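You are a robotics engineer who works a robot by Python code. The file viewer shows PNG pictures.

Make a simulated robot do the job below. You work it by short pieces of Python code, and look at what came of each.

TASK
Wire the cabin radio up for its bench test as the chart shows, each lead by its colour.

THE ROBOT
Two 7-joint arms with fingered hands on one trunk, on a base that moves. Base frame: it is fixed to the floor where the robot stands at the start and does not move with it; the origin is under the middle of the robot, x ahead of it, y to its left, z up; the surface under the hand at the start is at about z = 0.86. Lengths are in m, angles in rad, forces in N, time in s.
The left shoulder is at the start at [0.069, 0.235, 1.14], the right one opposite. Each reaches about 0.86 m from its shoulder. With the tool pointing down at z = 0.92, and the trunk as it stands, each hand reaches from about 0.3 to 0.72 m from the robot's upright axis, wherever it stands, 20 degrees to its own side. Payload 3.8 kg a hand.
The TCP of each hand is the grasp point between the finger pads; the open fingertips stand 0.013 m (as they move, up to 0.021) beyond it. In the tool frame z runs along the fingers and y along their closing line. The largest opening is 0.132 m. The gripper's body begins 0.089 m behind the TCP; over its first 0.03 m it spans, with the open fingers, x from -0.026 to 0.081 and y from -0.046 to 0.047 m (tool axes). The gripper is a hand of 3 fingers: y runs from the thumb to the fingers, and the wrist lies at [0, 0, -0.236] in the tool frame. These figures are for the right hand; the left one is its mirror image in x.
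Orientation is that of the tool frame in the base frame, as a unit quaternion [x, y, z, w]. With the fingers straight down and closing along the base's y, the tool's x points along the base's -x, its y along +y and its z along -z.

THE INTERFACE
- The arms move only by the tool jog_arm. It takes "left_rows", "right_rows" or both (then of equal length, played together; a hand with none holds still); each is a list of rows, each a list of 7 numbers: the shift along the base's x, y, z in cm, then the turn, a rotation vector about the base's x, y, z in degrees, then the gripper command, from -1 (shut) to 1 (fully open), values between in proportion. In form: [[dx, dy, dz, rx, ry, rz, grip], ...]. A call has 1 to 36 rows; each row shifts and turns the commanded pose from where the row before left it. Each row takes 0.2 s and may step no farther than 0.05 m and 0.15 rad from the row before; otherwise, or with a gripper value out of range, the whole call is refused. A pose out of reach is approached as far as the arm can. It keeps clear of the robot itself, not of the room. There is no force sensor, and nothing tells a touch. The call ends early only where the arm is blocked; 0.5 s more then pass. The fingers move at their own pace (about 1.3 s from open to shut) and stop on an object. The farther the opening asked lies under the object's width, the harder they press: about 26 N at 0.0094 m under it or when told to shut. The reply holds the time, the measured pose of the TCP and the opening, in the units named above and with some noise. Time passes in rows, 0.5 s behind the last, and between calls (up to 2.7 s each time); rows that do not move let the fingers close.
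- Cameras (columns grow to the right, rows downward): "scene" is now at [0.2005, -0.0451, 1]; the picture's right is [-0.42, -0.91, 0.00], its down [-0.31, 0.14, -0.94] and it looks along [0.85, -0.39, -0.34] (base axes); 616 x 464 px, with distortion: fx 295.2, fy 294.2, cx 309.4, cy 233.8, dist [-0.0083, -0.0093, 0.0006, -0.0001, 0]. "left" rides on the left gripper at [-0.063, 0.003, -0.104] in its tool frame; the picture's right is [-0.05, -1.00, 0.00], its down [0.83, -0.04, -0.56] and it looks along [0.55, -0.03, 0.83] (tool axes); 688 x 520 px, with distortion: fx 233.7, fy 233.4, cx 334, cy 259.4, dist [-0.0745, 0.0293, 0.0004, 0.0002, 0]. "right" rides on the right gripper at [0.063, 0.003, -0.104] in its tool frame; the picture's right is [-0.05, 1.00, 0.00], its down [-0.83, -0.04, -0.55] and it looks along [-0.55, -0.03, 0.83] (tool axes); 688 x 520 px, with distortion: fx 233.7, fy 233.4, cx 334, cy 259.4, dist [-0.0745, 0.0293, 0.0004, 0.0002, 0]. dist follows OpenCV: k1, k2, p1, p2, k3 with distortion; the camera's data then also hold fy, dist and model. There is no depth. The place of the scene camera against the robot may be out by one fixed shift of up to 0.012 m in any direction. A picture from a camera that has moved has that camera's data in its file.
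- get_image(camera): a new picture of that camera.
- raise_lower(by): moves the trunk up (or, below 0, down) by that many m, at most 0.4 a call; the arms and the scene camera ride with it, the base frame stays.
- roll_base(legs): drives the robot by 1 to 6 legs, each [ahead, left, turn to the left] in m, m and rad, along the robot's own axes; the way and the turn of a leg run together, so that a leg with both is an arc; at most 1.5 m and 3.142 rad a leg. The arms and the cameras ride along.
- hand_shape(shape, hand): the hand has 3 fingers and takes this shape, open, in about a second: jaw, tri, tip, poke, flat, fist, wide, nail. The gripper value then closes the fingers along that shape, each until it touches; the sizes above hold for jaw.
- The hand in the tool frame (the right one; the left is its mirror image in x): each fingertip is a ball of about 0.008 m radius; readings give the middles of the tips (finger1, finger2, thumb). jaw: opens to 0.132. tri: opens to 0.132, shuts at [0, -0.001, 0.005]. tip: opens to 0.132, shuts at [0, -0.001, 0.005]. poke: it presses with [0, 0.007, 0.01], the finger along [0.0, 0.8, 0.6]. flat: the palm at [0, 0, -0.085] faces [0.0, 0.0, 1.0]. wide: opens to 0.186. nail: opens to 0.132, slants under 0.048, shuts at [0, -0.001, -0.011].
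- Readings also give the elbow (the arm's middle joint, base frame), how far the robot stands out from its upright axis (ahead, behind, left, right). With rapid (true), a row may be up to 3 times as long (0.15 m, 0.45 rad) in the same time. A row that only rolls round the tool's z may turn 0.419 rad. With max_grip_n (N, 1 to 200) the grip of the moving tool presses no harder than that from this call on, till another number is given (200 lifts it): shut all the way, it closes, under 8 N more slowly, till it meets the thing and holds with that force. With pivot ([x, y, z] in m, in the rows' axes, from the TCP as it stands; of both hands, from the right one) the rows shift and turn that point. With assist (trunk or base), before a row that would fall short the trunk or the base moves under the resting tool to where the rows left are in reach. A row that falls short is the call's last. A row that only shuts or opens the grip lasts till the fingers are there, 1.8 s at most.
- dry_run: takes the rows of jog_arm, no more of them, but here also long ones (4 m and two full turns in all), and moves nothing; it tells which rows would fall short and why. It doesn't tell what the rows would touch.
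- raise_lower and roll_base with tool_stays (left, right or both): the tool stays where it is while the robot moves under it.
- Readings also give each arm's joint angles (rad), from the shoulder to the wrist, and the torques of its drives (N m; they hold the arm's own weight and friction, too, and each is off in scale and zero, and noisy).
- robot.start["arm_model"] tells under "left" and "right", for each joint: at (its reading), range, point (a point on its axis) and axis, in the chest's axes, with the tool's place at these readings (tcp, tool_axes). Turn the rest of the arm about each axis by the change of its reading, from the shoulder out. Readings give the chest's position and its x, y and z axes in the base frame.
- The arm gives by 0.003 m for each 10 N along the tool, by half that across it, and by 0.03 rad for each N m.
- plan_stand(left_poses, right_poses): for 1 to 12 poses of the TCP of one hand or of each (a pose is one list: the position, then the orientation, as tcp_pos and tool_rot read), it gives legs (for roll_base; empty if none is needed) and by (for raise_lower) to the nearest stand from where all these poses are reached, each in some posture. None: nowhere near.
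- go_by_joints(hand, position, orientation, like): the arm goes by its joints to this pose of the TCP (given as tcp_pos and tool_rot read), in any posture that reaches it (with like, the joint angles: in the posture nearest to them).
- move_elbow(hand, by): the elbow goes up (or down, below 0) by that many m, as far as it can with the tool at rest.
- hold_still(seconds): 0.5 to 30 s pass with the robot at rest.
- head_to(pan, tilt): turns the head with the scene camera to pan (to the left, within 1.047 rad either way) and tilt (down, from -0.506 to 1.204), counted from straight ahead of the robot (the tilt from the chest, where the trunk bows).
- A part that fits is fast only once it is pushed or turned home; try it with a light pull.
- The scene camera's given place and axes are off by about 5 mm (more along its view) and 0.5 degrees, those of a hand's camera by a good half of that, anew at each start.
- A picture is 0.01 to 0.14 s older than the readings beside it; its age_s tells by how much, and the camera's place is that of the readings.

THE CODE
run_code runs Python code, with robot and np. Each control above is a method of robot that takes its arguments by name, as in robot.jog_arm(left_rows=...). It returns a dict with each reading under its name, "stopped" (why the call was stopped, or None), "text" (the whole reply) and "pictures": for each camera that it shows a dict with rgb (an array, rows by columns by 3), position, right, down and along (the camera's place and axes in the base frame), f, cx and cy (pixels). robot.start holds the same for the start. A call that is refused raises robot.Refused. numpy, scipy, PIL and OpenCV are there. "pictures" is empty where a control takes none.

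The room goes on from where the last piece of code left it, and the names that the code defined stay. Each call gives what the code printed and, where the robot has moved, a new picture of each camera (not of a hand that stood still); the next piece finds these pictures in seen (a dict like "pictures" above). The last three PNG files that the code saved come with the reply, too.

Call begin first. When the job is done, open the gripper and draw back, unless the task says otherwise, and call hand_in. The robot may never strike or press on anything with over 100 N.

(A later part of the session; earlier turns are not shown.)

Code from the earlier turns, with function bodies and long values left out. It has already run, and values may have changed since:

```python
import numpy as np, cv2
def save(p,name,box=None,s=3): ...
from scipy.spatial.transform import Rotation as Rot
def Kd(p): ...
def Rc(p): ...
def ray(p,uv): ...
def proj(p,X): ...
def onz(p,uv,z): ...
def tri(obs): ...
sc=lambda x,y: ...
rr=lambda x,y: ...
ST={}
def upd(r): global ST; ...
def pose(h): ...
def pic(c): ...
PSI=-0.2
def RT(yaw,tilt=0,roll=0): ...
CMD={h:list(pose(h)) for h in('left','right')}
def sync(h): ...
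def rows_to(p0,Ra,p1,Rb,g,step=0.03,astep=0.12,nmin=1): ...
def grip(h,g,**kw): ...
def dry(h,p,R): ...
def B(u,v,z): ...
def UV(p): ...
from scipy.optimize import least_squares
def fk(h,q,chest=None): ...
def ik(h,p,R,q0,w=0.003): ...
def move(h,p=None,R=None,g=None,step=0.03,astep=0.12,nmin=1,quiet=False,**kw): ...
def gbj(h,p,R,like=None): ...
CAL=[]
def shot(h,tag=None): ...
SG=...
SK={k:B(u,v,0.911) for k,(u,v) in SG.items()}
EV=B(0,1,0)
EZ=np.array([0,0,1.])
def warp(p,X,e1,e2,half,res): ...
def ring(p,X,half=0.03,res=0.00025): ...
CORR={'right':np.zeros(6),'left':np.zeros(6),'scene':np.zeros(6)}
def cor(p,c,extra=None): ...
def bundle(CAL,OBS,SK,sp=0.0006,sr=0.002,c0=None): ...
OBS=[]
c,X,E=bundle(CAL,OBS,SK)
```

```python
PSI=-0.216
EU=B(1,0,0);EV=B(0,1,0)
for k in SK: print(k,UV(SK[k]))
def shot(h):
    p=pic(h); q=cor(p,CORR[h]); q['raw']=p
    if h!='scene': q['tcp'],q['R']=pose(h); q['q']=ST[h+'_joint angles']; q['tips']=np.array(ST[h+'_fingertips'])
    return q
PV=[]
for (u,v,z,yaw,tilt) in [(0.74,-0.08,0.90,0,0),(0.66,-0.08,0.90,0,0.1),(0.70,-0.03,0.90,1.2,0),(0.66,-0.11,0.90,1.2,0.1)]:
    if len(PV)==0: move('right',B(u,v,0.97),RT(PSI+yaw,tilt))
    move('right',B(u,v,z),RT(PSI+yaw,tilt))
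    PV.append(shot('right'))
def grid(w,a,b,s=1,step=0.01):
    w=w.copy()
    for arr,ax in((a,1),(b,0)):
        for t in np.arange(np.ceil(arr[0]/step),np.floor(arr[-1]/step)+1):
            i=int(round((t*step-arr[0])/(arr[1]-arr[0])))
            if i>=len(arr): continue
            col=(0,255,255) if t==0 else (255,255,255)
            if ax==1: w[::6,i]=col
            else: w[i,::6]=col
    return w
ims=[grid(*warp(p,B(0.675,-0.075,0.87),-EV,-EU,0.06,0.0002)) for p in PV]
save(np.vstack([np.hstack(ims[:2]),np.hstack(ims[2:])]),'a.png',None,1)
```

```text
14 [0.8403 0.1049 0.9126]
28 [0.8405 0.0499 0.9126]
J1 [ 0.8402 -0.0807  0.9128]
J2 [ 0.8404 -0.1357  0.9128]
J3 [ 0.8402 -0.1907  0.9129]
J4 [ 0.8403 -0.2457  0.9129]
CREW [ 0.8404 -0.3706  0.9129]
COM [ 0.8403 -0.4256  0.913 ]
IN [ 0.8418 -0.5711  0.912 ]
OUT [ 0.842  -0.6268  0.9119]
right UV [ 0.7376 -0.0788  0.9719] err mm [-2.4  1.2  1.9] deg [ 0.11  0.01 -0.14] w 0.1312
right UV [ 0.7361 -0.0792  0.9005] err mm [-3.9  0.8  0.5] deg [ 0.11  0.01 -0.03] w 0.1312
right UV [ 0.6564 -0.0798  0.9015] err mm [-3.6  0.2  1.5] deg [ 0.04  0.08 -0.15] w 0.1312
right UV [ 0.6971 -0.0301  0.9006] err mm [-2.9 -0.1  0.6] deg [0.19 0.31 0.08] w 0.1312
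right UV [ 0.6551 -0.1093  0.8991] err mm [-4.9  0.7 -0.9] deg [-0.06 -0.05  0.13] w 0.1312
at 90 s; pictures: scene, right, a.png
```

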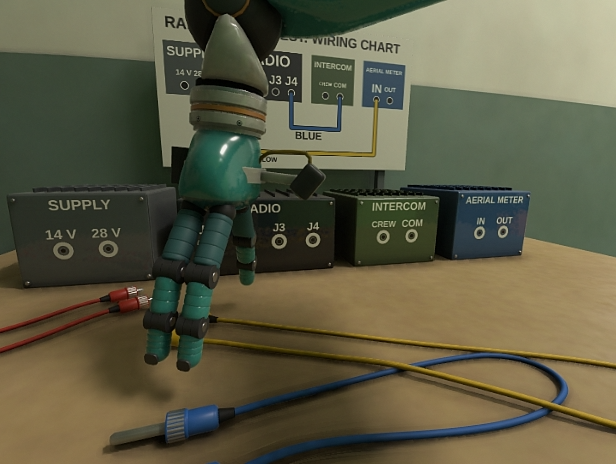

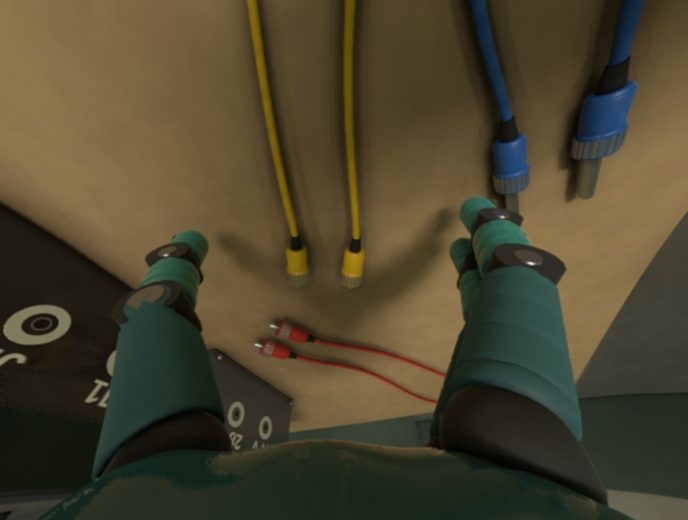

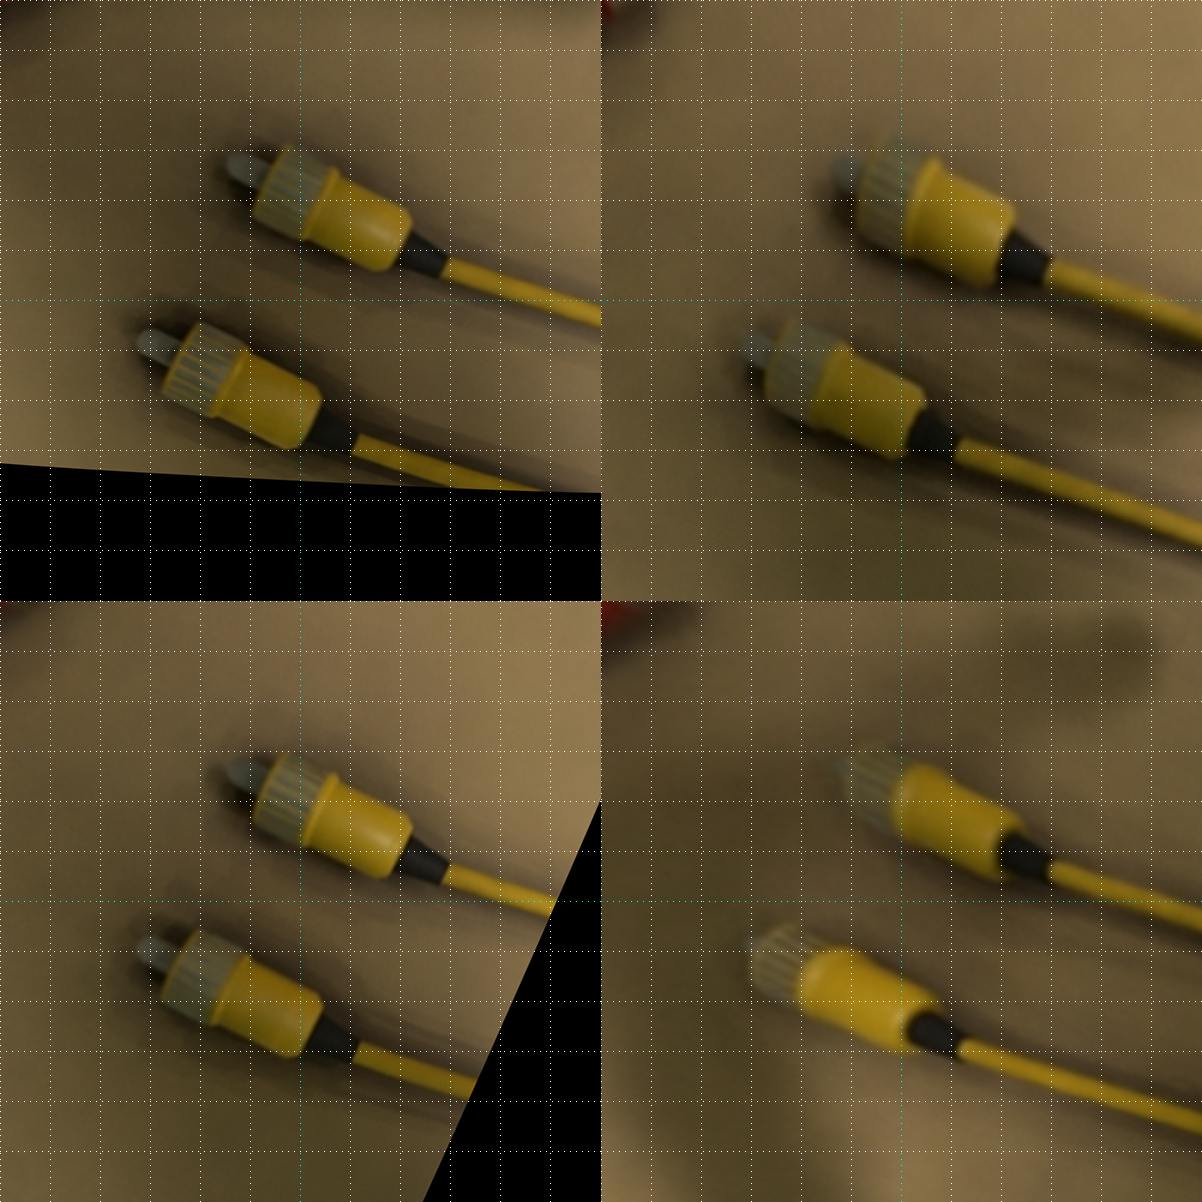

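```python
MOD={'y':[(-0.008,0.001),(-0.006,0.003),(0,0.003),(0,0.0085),(0.011,0.0085),(0.011,0.007),(0.028,0.007),(0.0295,0.0055),(0.0295,0.004),(0.0375,0.0027)]}
def perp(d):
    e1=np.cross(d,EZ);e1/=np.linalg.norm(e1);return e1,np.cross(e1,d)
def overlay(p,O,d,mod,half=40,s=8,center=None,draw=True,extra=None):
    c=proj(p,O-d*0.012) if center is None else center
    x0,y0=int(c[0])-half,int(c[1])-half
    M=np.array([[s,0,-(x0-0.5)*s-0.5],[0,s,-(y0-0.5)*s-0.5]],float)
    im=cv2.warpAffine(np.ascontiguousarray(p['rgb']),M,(2*half*s,2*half*s),flags=cv2.INTER_CUBIC)
    im=np.uint8(255*(im/255.)**0.75)
    f=lambda X:(np.atleast_2d(proj(p,X))@M[:,:2].T+M[:,2])
    if draw:
        e1,e2=perp(d); th=np.linspace(0,2*np.pi,37)
        mask=np.zeros(im.shape[:2],np.uint8)
        circ=[f(O-d*a+r*(np.outer(np.cos(th),e1)+np.outer(np.sin(th),e2))) for a,r in mod]
        for a,b in zip(circ[:-1],circ[1:]): cv2.fillConvexPoly(mask,cv2.convexHull(np.int32(np.round(np.r_[a,b]))),255)
        cs,_=cv2.findContours(mask,cv2.RETR_EXTERNAL,cv2.CHAIN_APPROX_NONE)
        for cc in cs:
            for q in cc[::3,0]: im[q[1],q[0]]=(0,255,255)
        for i in (4,len(mod)-1):
            for q in circ[i]: cv2.circle(im,tuple(int(v) for v in np.round(q)),1,(255,0,255),-1)
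    if extra is not None:
        for q in f(extra): cv2.circle(im,tuple(int(v) for v in np.round(q)),2,(0,255,0),-1)
    return im
def dirv(yaw,pitch=0): return np.array([np.cos(yaw)*np.cos(pitch),np.sin(yaw)*np.cos(pitch),np.sin(pitch)])
OA=B(0.6986,-0.0696,0.8705);dA=dirv(PSI+np.radians(62.9))
OB=B(0.6636,-0.0514,0.8705);dB=dirv(PSI+np.radians(61.7))
save(np.vstack([np.hstack([overlay(p,O,d,MOD['y'],44,4) for p in PV]) for O,d in((OA,dA),(OB,dB))]),'a.png',None,1)
ims=[grid(*warp(cor(CAL[i],CORR['right']),SK[k],-EV,-EZ,(0.04,0.075),0.0002)) for i,k in((4,'J2'),(9,'COM'),(1,'28'))]
save(np.hstack(ims),'b.png',None,1)
```

```text
at 90 s; pictures: a.png, b.png
```

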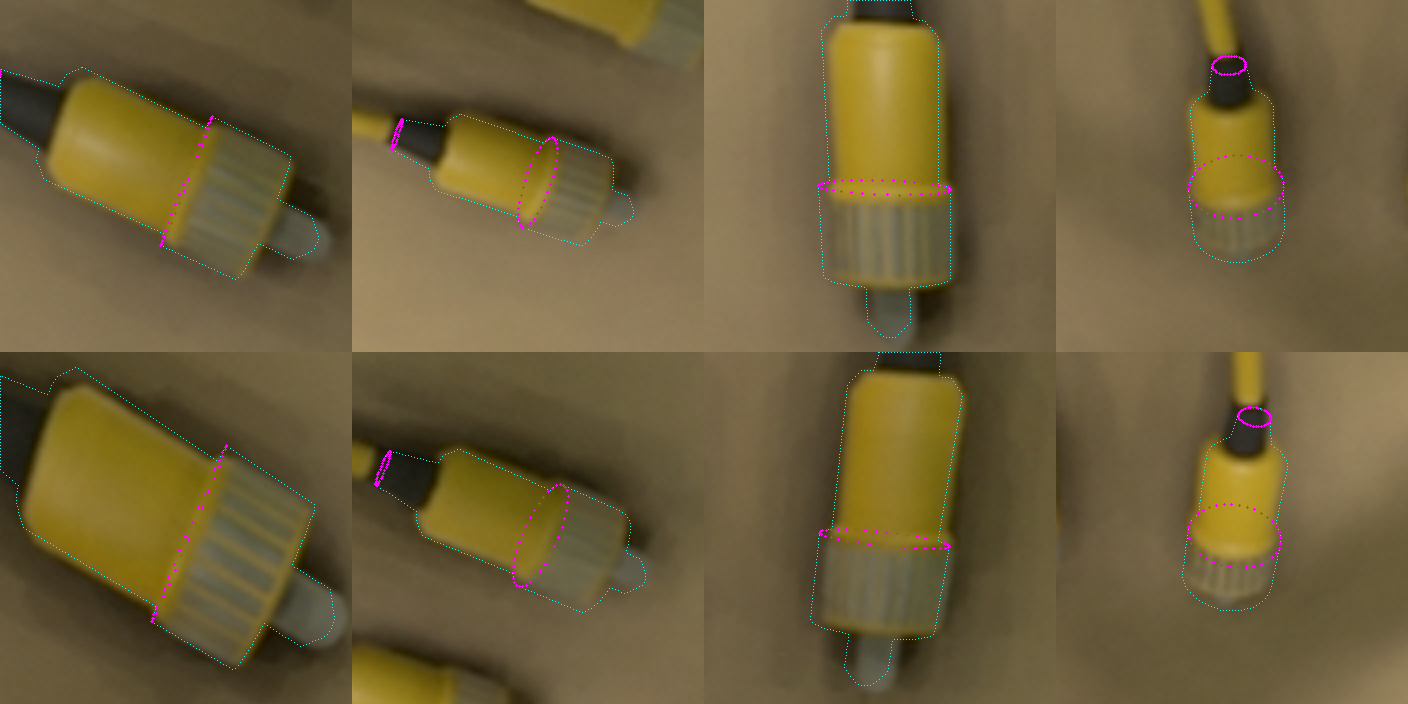

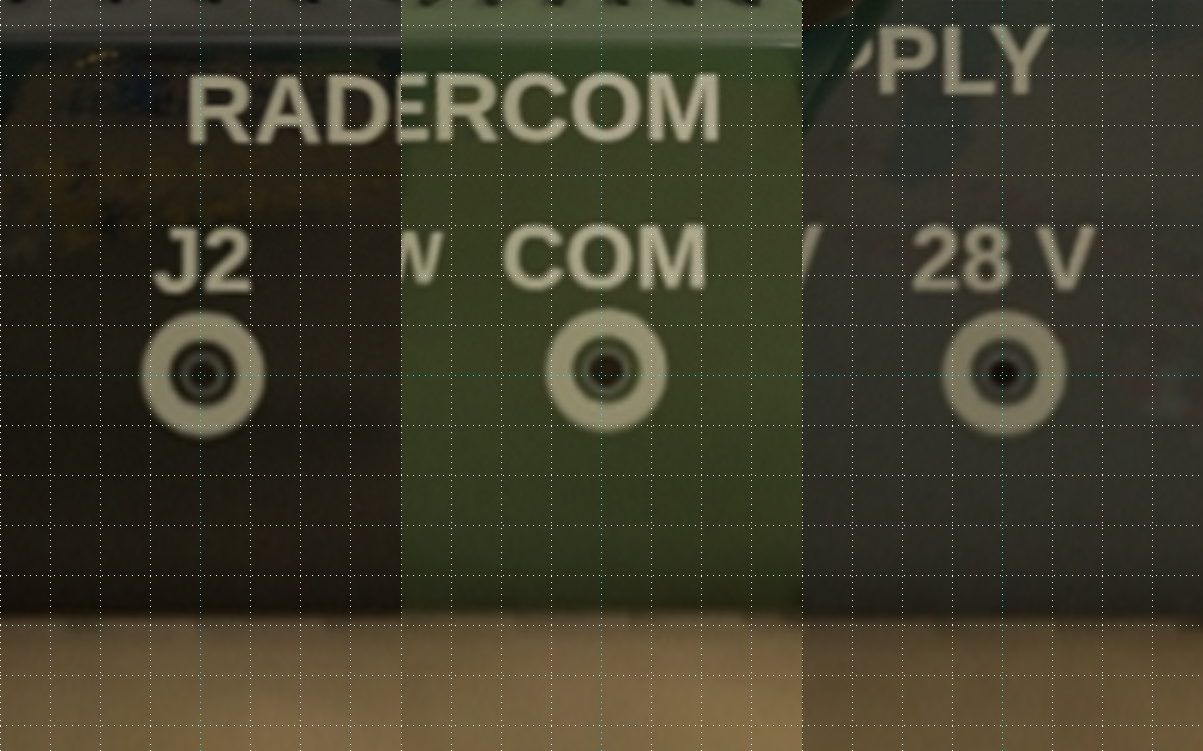

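```python
def jac(h,q):
    p,R,_=fk(h,q); J=np.zeros((6,7))
    for i in range(7):
        qq=np.array(q,float);qq[i]+=1e-4; p2,R2,_=fk(h,qq)
        J[:3,i]=(p2-p)/1e-4; J[3:,i]=(R2*R.inv()).as_rotvec()/1e-4
    return J
def tq(h): return np.array(ST[h+'_joint torques'])
def force(h,t0):
    J=jac(h,ST[h+'_joint angles'])[:3]; w=1/np.array([0.8,0.8,0.4,0.4,0.12,0.12,0.1])
    return UV(np.linalg.lstsq(-(J.T*w[:,None]),(tq(h)-t0)*w,rcond=None)[0])
def go(h,p,R=None,g=None,tol=0.0012,**kw):
    # move, then take out a lasting offset between the aim and the reading
    move(h,p,R,g,quiet=True,**kw)
    p,R=CMD[h]
    pm,Rm=pose(h); f=fk(h,ST[h+'_joint angles'])
    if np.linalg.norm(pm-p)>tol:
        CMD[h]=[pm,R]; move(h,p,R,quiet=True)
    pm,Rm=pose(h)
    print(h,'UV',UV(pm),'err mm',np.round(UV(pm-p)*1000,1),'deg',np.round(np.degrees(UV((Rm*R.inv()).as_rotvec())),2),'w',ST[h+'_width'])
def gw(w): return w/0.066-1
TILT=0.11
def grasp_pose(O,d,s=0.020,tilt=TILT,dz=0):
    R=RT(np.arctan2(d[1],d[0]),tilt)
    return O-d*s-R.apply([0,0,0.0045])+EZ*dz,R
pg,Rg=grasp_pose(OA,dA)
move('right',pg+EZ*0.04,Rg,g=gw(0.026))
grip('right',gw(0.026))
go('right',pg+EZ*0.02,Rg)
p=shot('right'); ps=shot('scene')
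def tipsw(p): return p['tcp']+p['R'].apply(p['tips'])
save(np.hstack([overlay(p,OA,dA,MOD['y'],60,6,extra=tipsw(p)),overlay(ps,OA,dA,MOD['y'],60,6,extra=tipsw(p))]),'a.png',None,1)
```

```text
right UV [ 0.6854 -0.0869  0.9175] err mm [-3.9  0.9  2.5] deg [-0.08  0.18  0.25] w 0.0996
w 0.0533 [[0.0119, 0.03, 0.0062], [-0.0114, 0.0303, 0.0065], [-0.0003, -0.0413, 0.0041]]
right UV [ 0.6901 -0.0896  0.8951] err mm [ 0.9 -1.7  0.1] deg [-0.01  0.09  0.25] w 0.0252
at 93 s; pictures: scene, right, a.png
```

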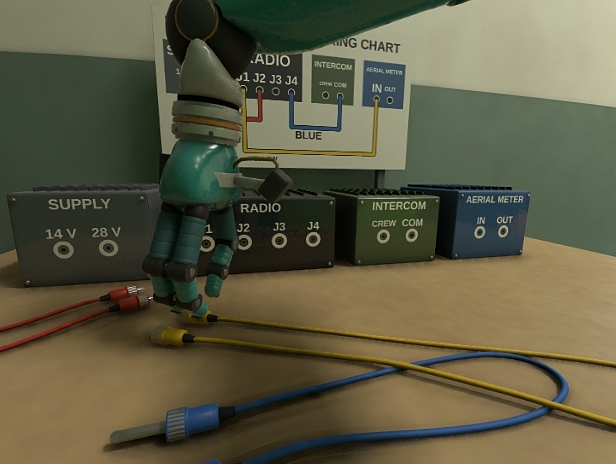

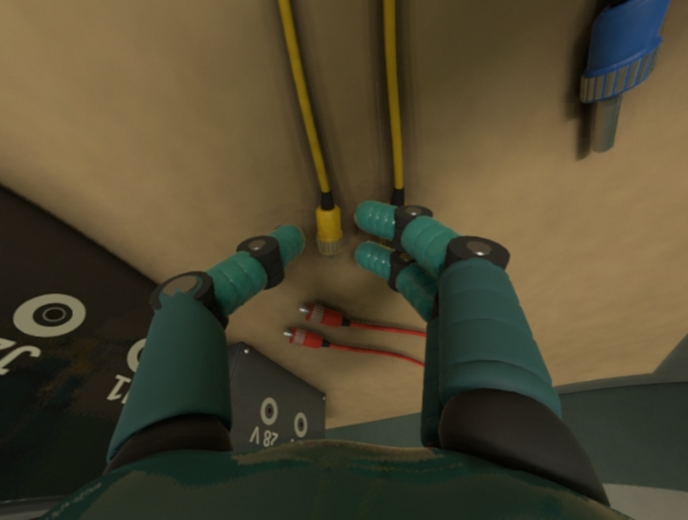

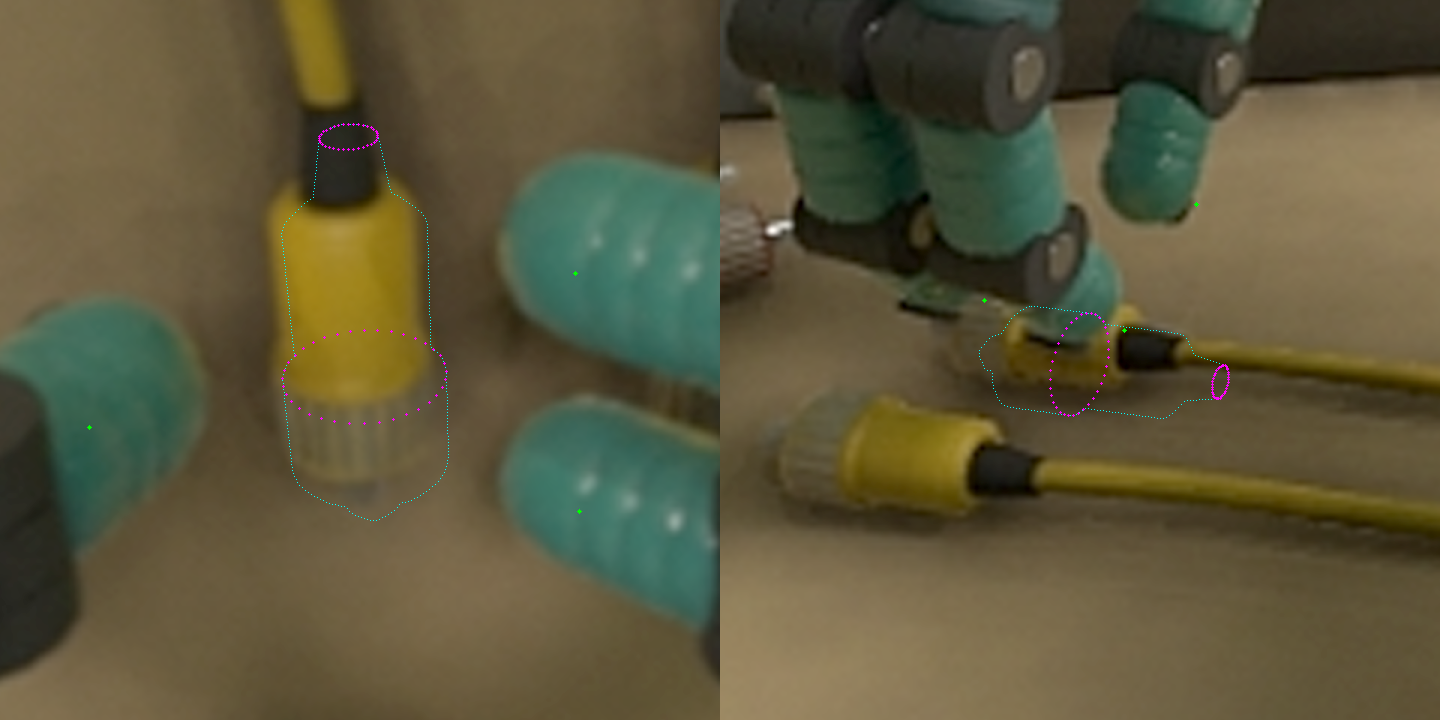

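```python
from scipy.ndimage import map_coordinates
PG=p
def teal(p):
    a=p['rgb'].astype(float); return (a[...,1]-a[...,0])/(a.sum(-1)+20)
def tip_edges(p,i,c,th0,span,r0=7,r1=24):
    g=teal(p); out=[]
    for th in np.radians(np.linspace(th0-span,th0+span,15)):
        r=np.arange(r0,r1,0.25); pr=map_coordinates(g,[c[1]+r*np.sin(th),c[0]+r*np.cos(th)],order=1)
        hi=pr[:8].mean();lo=pr[-8:].mean()
        if hi-lo<0.08: continue
        k=np.argmax(pr<(hi+lo)/2); rk=r[k-1]+0.25*(pr[k-1]-(hi+lo)/2)/(pr[k-1]-pr[k])
        out.append(c+rk*np.array([np.cos(th),np.sin(th)]))
    return np.array(out)
TE=[]
for P_,specs in ((PG,[(0,(369,215),200,75),(1,(369,254),195,75),(2,(290,239),-15,60)]),(PV[0],[(0,(476,213),215,55),(1,(463,251),225,45),(2,(192,245),-35,50)])):
    for i,c,th,sp in specs: TE.append((P_,i,tip_edges(P_,i,np.array(c,float),th,sp)))
def crop(p,c,half,s,pts=None,gam=0.75):
    x0,y0=int(c[0])-half,int(c[1])-half
    M=np.array([[s,0,-(x0-0.5)*s-0.5],[0,s,-(y0-0.5)*s-0.5]],float)
    im=cv2.warpAffine(np.ascontiguousarray(p['rgb']),M,(2*half*s,2*half*s),flags=cv2.INTER_CUBIC); im=np.uint8(255*(im/255.)**gam)
    if pts is not None:
        for q in np.atleast_2d(pts)@M[:,:2].T+M[:,2]: cv2.circle(im,tuple(int(v) for v in np.round(q)),1,(255,0,0),-1)
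    return im
row1=np.hstack([crop(P_,e.mean(0),20,5,e) for P_,i,e in TE])
# boot ends
def bootend(p,O,d):
    X=O-d*0.0375; e1=np.cross(d,EZ)
    w,a,b=warp(p,X,d,e1,(0.006,0.008),0.0001); w=w.astype(float)
    yv=(w[...,0]+w[...,1])/2-w[...,2]
    prof=yv[:,5:20].mean(1); m=prof>(prof.max()+np.median(np.r_[prof[:15],prof[-15:]]))/2; j=int(round(np.average(np.where(m)[0])))
    pr=yv[j-8:j+9].mean(0); th=(pr[:10].mean()+pr.min())/2; k=np.argmax(pr<th)
    return proj(p,X+d*a[k]+e1*b[j])
PO=[]
VV=PV+[PG]
for i,p_ in enumerate(VV):
    for k,(O,d) in dict(A=(OA,dA),Bq=(OB,dB)).items():
        if i==4 and k=='Bq': continue
        PO.append((i,k,bootend(p_,O,d)))
row2=np.hstack([crop(VV[i],uv,20,5,uv) for i,k,uv in PO[:6]]);row3=np.hstack([crop(VV[i],uv,20,5,uv) for i,k,uv in PO[3:9]])
save(np.vstack([row1,row2,row3]),'a.png',None,1)
```

```text
at 93 s; pictures: a.png
```

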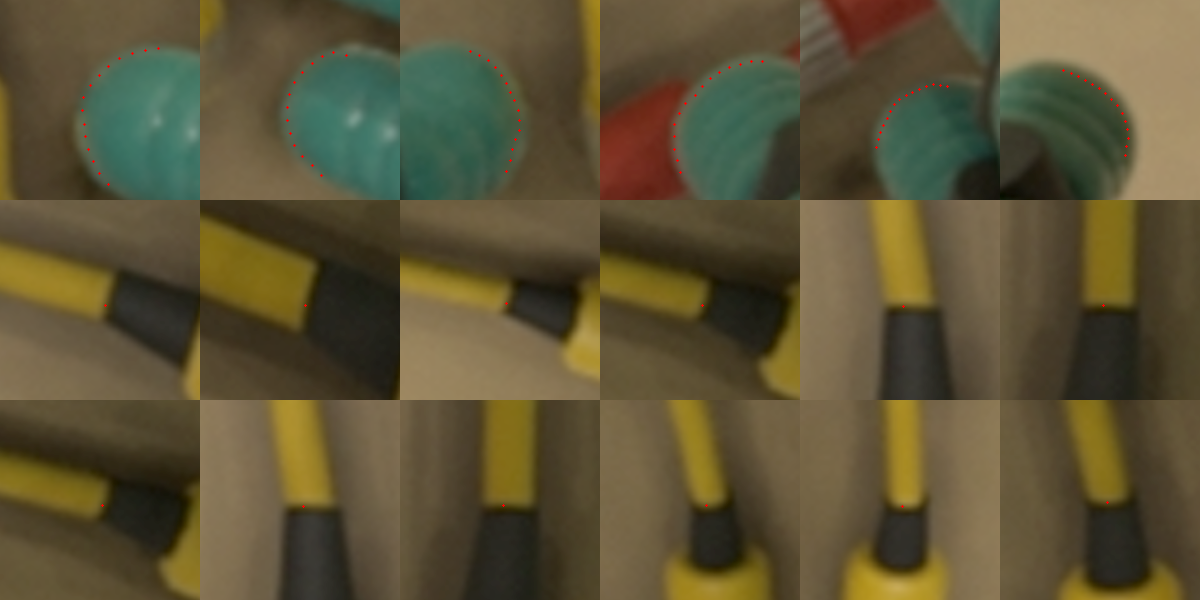

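```python
loc=[(111,95),(111,97),(109,97),(106,99),(112,107),(109.5,107),(110,101),(105,101),(108,99)]
PO2=[(i+len(CAL),k,np.floor(uv)+(np.array(l)-102)/5) for (i,k,uv),l in zip(PO,loc)]
ALL=CAL+[p_['raw'] for p_ in VV]
PTS=dict(SK); PTS['A']=OA-dA*0.0375; PTS['Bq']=OB-dB*0.0375
# nominal camera in the tool frame, averaged
cp=np.mean([c_['R'].inv().apply(c_['position']-c_['tcp']) for c_ in CAL],0); print(cp,np.std([c_['R'].inv().apply(c_['position']-c_['tcp']) for c_ in CAL],0))
cR=Rot.from_matrix([c_['R'].inv().as_matrix()@Rc(c_) for c_ in CAL]); print(cR.mean().as_matrix().T,(cR*cR.mean().inv()).as_rotvec().std(0))
TC=dict(CAL[0]); TC['position']=cp; TC['right'],TC['down'],TC['along']=cR.mean().as_matrix().T
def bundle2(ALL,OBS,PTS,usetips=True,sp=0.0005,sr=0.0012):
    keys=[k for k in PTS if sum(o[1]==k for o in OBS)>=2]; n=len(ALL)
    x0=np.r_[np.zeros(6),0.0075,np.concatenate([PTS[k] for k in keys]),np.zeros(6*n),np.zeros(18)]
    K_=7+3*len(keys)
    nr=[[ray(dict(TC,position=np.zeros(3),right=[1,0,0],down=[0,1,0],along=[0,0,1]),e_)[1] for e_ in e] for _,_,e in TE]
    def res(x):
        c=x[:6];X={k:x[7+3*j:10+3*j] for j,k in enumerate(keys)};E=x[K_:K_+6*n].reshape(n,6);T=x[K_+6*n:].reshape(6,3)
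        cams=[cor(ALL[i],c,E[i]) for i in range(n)]
        r=[(proj(cams[i],X[k])-uv)/(0.6 if k in('A','Bq') else 0.1) for i,k,uv in OBS if k in X]
        tc=cor(TC,c); Rm=Rc(tc)
        if usetips:
            for j,(P_,i,e) in enumerate(TE):
                Xc=(P_['tips'][i]+T[j]-tc['position'])@Rm
                r.append((np.linalg.norm(np.cross(np.array(nr[j]),Xc),axis=1)-x[6])/0.0005)
        return np.r_[np.concatenate(r),(E/[sp,sp,sp,sr,sr,sr]).ravel(),c/[.003,.003,.003,.006,.006,.006],T.ravel()/0.0006,(x[6]-0.0075)/0.001]
    s=least_squares(res,x0,x_scale=0.001,loss='soft_l1',f_scale=2); x=s.x; cov=np.linalg.inv(s.jac.T@s.jac)
    print('cost',s.cost,'corr',x[:7],'sd',np.sqrt(np.diag(cov))[:7]); E=x[K_:K_+6*n].reshape(n,6); print('view rms',E.std(0)); print(x[K_+6*n:].reshape(6,3))
    return x[:6],{k:x[7+3*j:10+3*j] for j,k in enumerate(keys)},E
for ut in(False,True):
    c,X,E=bundle2(ALL,OBS+PO2,PTS,ut)
    for k in ['28','J1','J4','COM','IN','A','Bq']: print(k,UV(X[k]))
```

```text
[ 0.0639  0.0027 -0.1043] [0.0006 0.0009 0.0006]
[[-0.0521  0.9986  0.0001]
 [-0.8307 -0.0433 -0.5551]
 [-0.5543 -0.029   0.8318]] [0.0015 0.0011 0.0015]
cost 24.296633272883007 corr [ 0.0025  0.003   0.0031 -0.0012  0.0025 -0.0011  0.0075] sd [0.0004 0.001  0.001  0.0016 0.0012 0.001  0.001 ]
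view rms [0.0003 0.0005 0.0004 0.0005 0.0004 0.0005]
[[0. 0. 0.]
 [0. 0. 0.]
 [0. 0. 0.]
 [0. 0. 0.]
 [0. 0. 0.]
 [0. 0. 0.]]
28 [0.8405 0.0496 0.9125]
J1 [ 0.8403 -0.081   0.9127]
J4 [ 0.8405 -0.2459  0.9128]
COM [ 0.8406 -0.4258  0.9128]
IN [ 0.842  -0.5713  0.912 ]
A [ 0.682  -0.1045  0.868 ]
Bq [ 0.646  -0.0864  0.868 ]
cost 33.04242155697705 corr [ 0.0024  0.0038  0.0026 -0.0011  0.0027 -0.0012  0.0075] sd [0.0003 0.0004 0.0006 0.0016 0.0012 0.0009 0.0002]
view rms [0.0003 0.0005 0.0004 0.0005 0.0004 0.0005]
[[ 0.0001  0.0003  0.    ]
 [ 0.0003 -0.0006  0.0003]
 [ 0.0005  0.0005  0.0003]
 [-0.0008 -0.0001 -0.0002]
 [ 0.0002  0.0004 -0.0001]
 [ 0.0003 -0.0004 -0.0001]]
28 [0.8407 0.0494 0.9134]
J1 [ 0.8405 -0.081   0.9137]
J4 [ 0.8406 -0.2459  0.9138]
COM [ 0.8409 -0.4259  0.9137]
IN [ 0.8422 -0.5715  0.9129]
A [ 0.6822 -0.1044  0.8691]
Bq [ 0.6463 -0.0863  0.869 ]
at 93 s; pictures: none, as the robot has not moved
```

```python
CORR['right']=c
for k in SK: SK[k]=X[k]
dA=dirv(PSI+np.radians(62.9),0.07); OA=X['A']+dA*0.0375
dB=dirv(PSI+np.radians(61.7),0.07); OB=X['Bq']+dB*0.0375
print(UV(OA),UV(OB))
def recor(p,h='right'):
    q=dict(p); n=cor(p['raw'],CORR[h])
    for k in('position','right','down','along'): q[k]=n[k]
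    return q
VV=[recor(p_) for p_ in VV]
save(np.vstack([np.hstack([overlay(p_,O,d,MOD['y'],36,4) for p_ in VV]) for O,d in((OA,dA),(OB,dB))]),'a.png',None,1)
pg,Rg=grasp_pose(OA,dA); print(UV(pg))
move('right',pg+EZ*0.008,Rg); t0=tq('right')
for dz in(0.005,0.003,0.001,0,-0.001,-0.002):
    move('right',pg+EZ*dz,Rg,quiet=True); F=force('right',t0); p=shot('right')
    print(dz,np.round(UV(pose('right')[0]-pg)*1000,1),np.round(UV(p['position']-Rg.apply(cor(TC,c)['position'])-pg)*1000,1),np.round(F,1),ST['right_width'])
    if F[2]>5: break
ps=shot('scene')
save(np.hstack([overlay(p,OA,dA,MOD['y'],60,6,extra=tipsw(p)),overlay(ps,OA,dA,MOD['y'],60,6,draw=False)]),'b.png',None,1)
```

```text
[ 0.6993 -0.0711  0.8717] [ 0.664  -0.0534  0.8717]
[ 0.6899 -0.0893  0.8748]
right UV [ 0.6898 -0.0902  0.8826] err mm [-0.2 -0.8 -0.2] deg [-0.01  0.09  0.25] w 0.0252
0.005 [ 0.4 -0.4  3.4] [-1.5 -0.7  5.3] [ 0.3  0.4 -1. ] 0.0252
0.003 [-0.7 -0.4  2.7] [-0.4 -0.8  1.9] [-0.   0.1 -0.2] 0.0252
0.001 [-0.3 -1.   1.3] [-0.1 -0.7  1.6] [-0.6  0.1  1.7] 0.0252
0 [-0.6 -0.7  0.9] [-0.4 -0.5  1.3] [-0.5  0.4  2.9] 0.0254
-0.001 [-0.6 -0.7  0.8] [ 0.2 -0.2  0.5] [-0.4  0.4  3.3] 0.0254
-0.002 [-1.  -0.8 -0.2] [ 0.2 -0.1  0.3] [-1.3 -0.6  6.3] 0.0255
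at 97 s; pictures: scene, right, a.png, b.png
```

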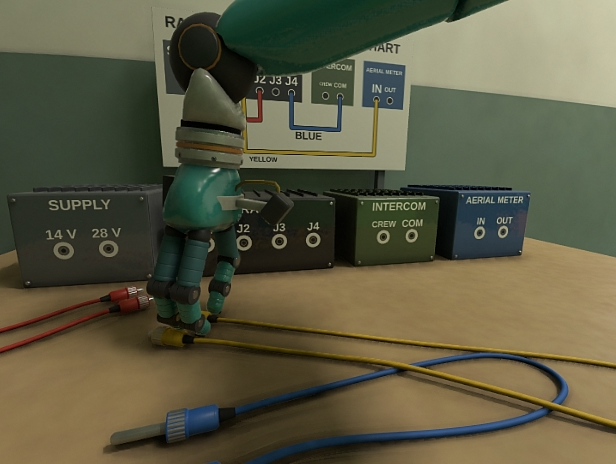

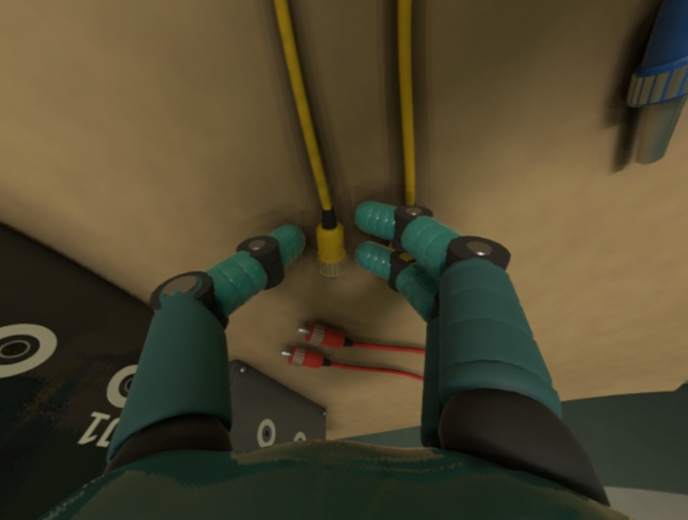

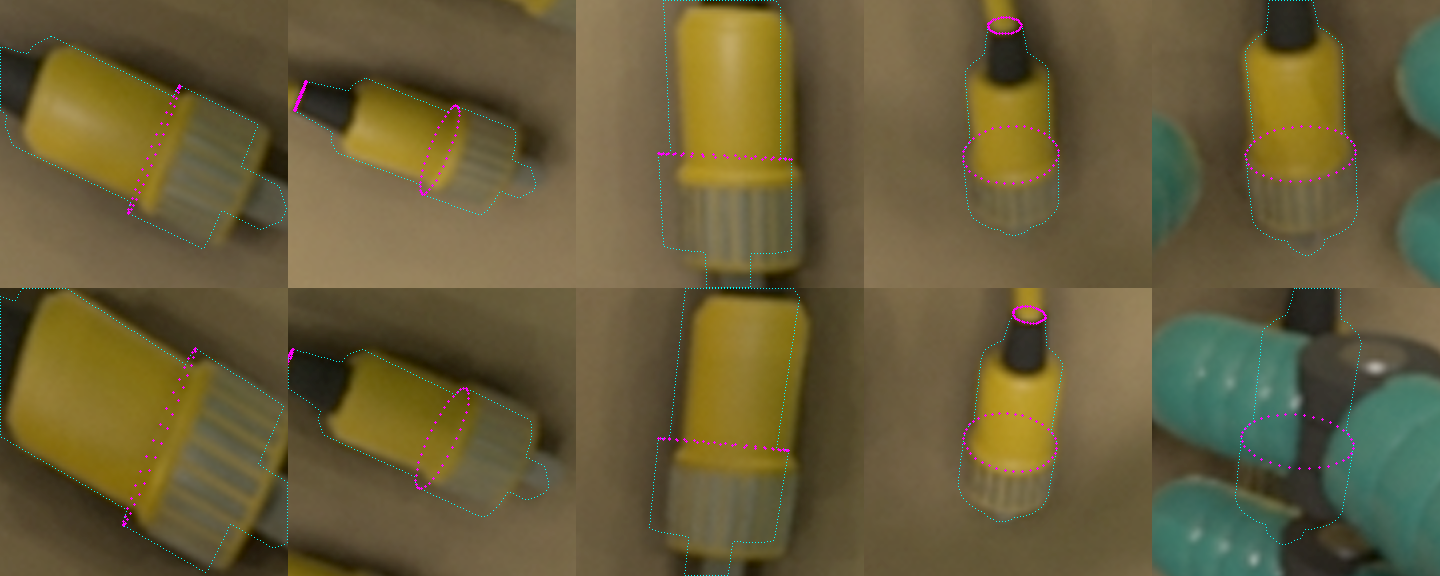

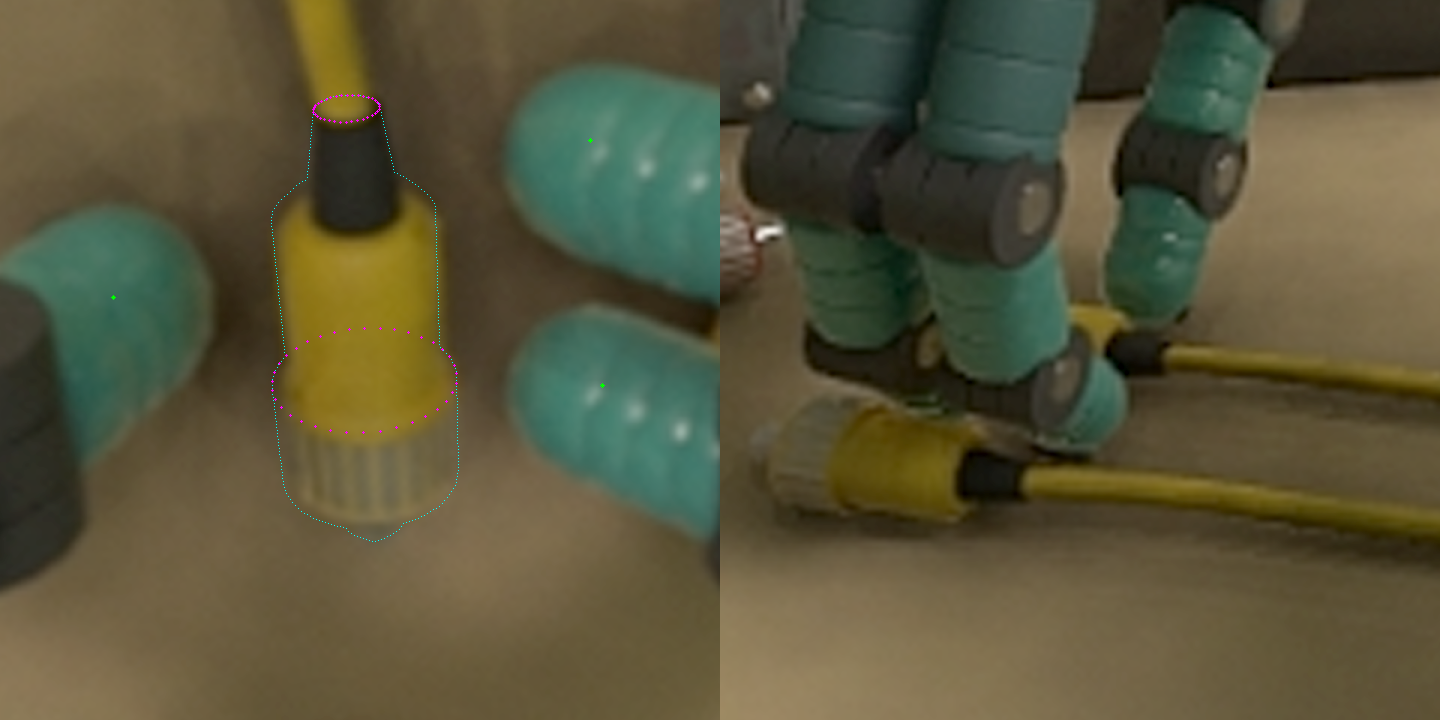

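```python
dA=dirv(PSI+np.radians(62.9),0); OA=X['A']+dA*0.039
dB=dirv(PSI+np.radians(61.7),0); OB=X['Bq']+dB*0.039
move('right',pg+EZ*0.003,Rg,quiet=True)
pg2=pg+dA*0.002+np.cross(EZ,dA)*0.0003
move('right',pg2+EZ*0.003,Rg,quiet=True); t0=tq('right')
move('right',pg2+EZ*0.0005,Rg); print(force('right',t0))
p0_=shot('right')
grip('right',-1); print(force('right',t0))
p=shot('right'); ps=shot('scene')
save(np.hstack([overlay(p0_,OA,dA,MOD['y'],60,6,extra=tipsw(p0_)),overlay(p,OA,dA,MOD['y'],60,6,extra=tipsw(p))]),'b.png',None,1)
```

```text
right UV [ 0.6902 -0.089   0.8763] err mm [-0.4 -1.6  1. ] deg [-0.01  0.09  0.25] w 0.0255
[-0.1511 -0.1327  0.508 ]
w 0.0093 [[0.012, 0.0109, 0.0053], [-0.0117, 0.0131, 0.0049], [0.0001, -0.0113, 0.0027]]
[ 0.6533 -0.1043  0.324 ]
at 100 s; pictures: scene, right, b.png
```

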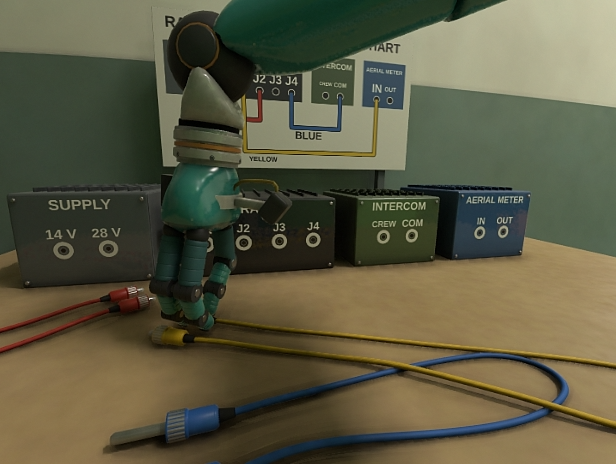

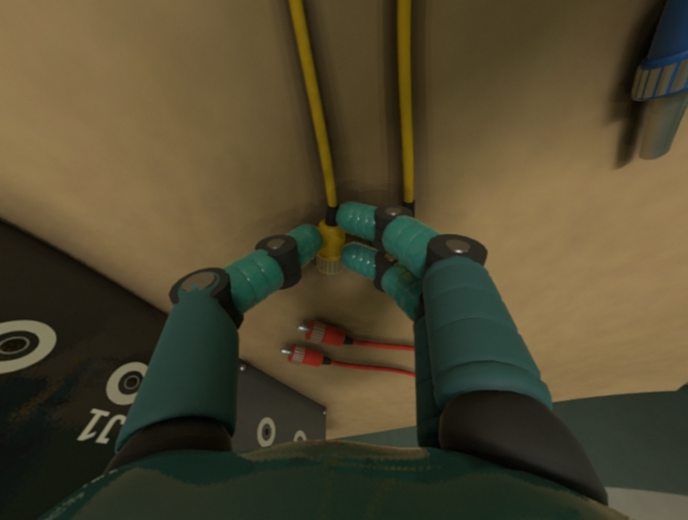

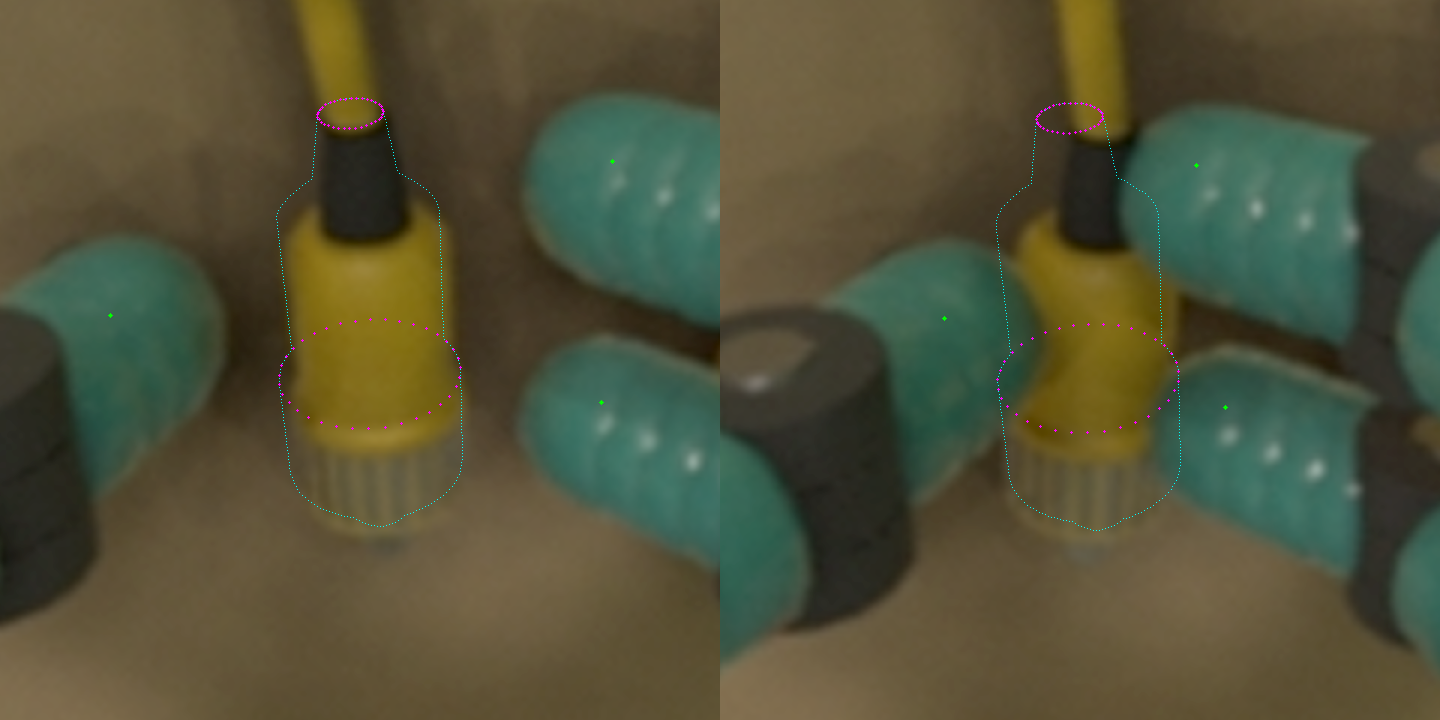

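```python
TCc=cor(TC,CORR['right'])
def tcam(p):
    q=dict(TCc); q['rgb']=p['rgb']; return q
pc=p
move('right',CMD['right'][0]+EZ*0.02,step=0.005); p1=shot('right')
move('right',CMD['right'][0]+EZ*0.05,step=0.015); p2=shot('right'); ps=shot('scene'); print(ST['right_fingertips'])
save(np.vstack([np.hstack([crop(q,(330,240),50,5) for q in(pc,p1,p2)]),np.hstack([crop(ps,proj(ps,p2['tcp'])+[-5,0],50,5),np.zeros((500,1000,3),np.uint8)])]),'b.png',None,1)
```

```text
right UV [ 0.6914 -0.0889  0.8945] err mm [ 0.8 -1.5 -0.8] deg [-0.01  0.09  0.25] w 0.0084
right UV [ 0.6892 -0.0897  0.9467] err mm [-1.4 -2.3  1.4] deg [ 0.06 -0.    0.25] w 0.0083
[[0.012, 0.0109, 0.0053], [-0.0125, 0.0119, 0.0044], [0.0007, -0.0105, 0.0034]]
at 103 s; pictures: scene, right, b.png
```

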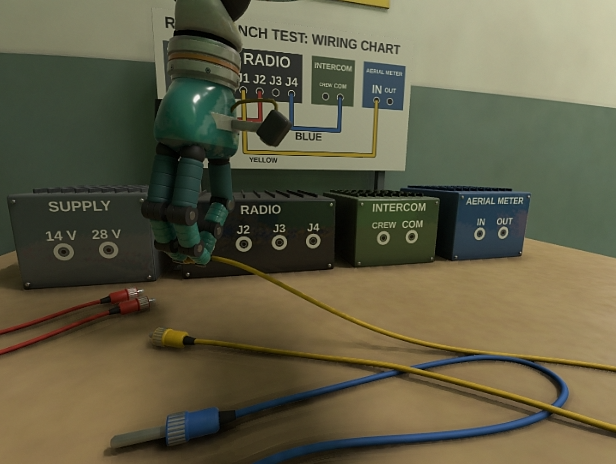

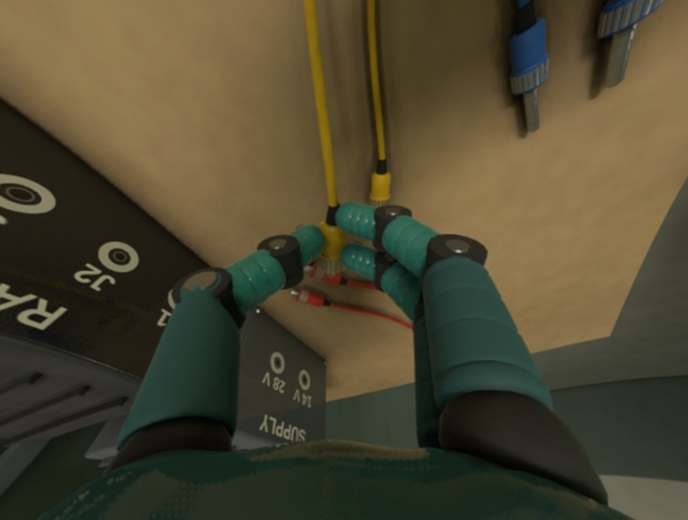

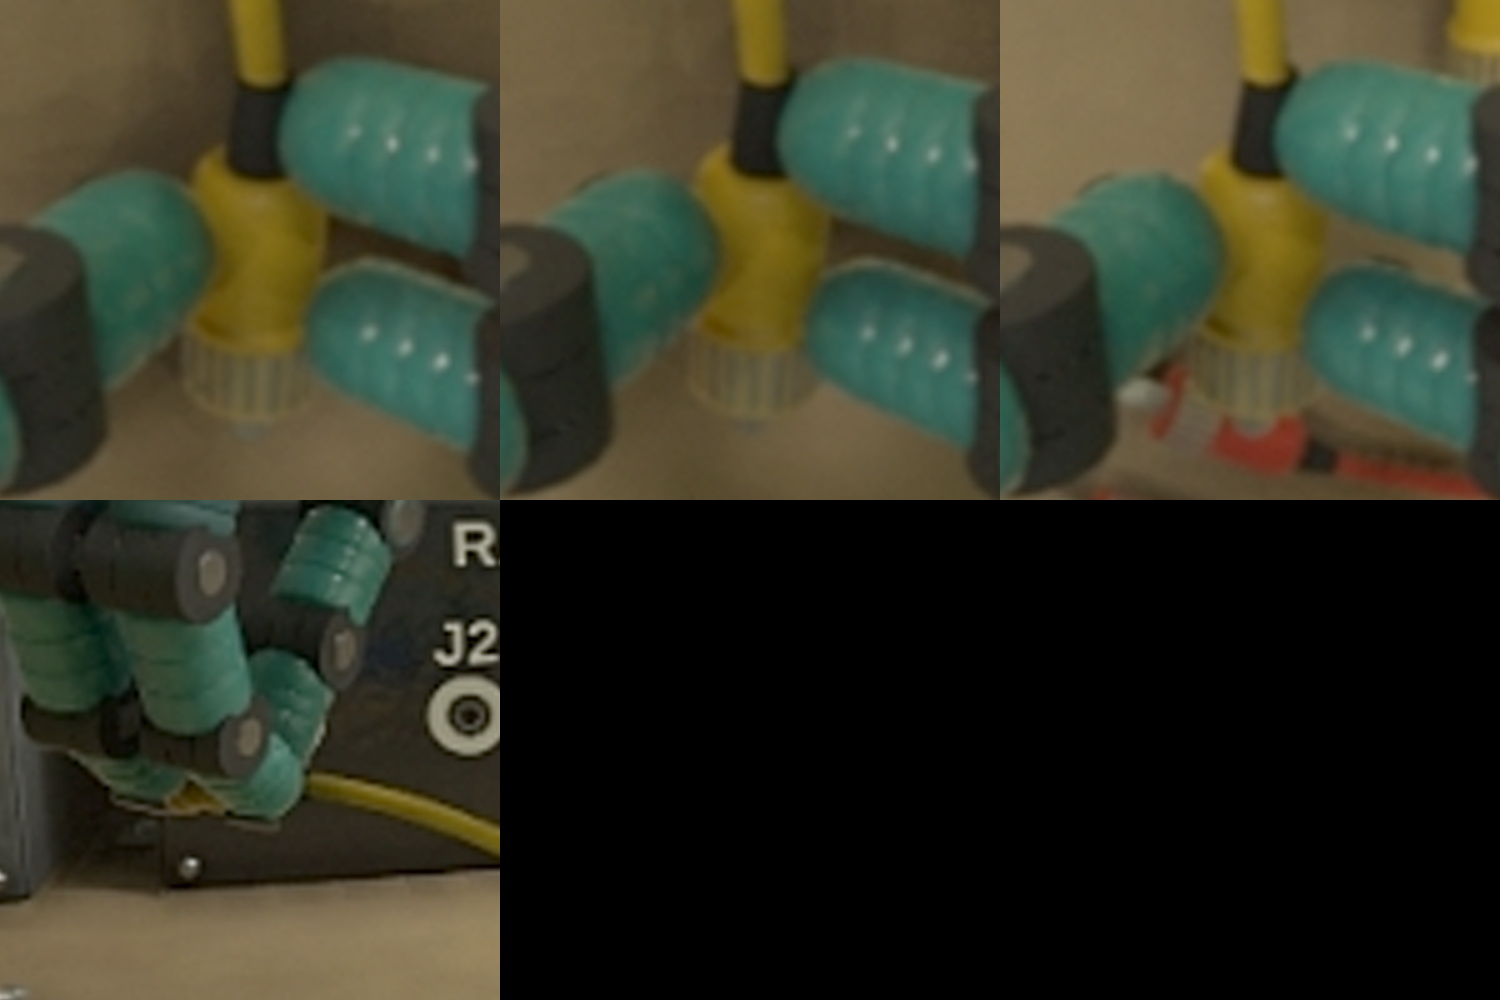

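```python
ims=[]
for p_,O,d in((VV[2],OA,dA),(VV[2],OB,dB),(VV[0],OA,dA)):
    w,a,b=warp(p_,O-d*0.015,-d,np.cross(d,EZ),(0.03,0.012),0.00005)
    w=np.uint8(255*(w/255.)**0.7)
    ims.append(grid(w,a,b,step=0.005))
save(np.vstack(ims)[:, :],'a.png',None,1)
```

```text
at 103 s; pictures: a.png
```

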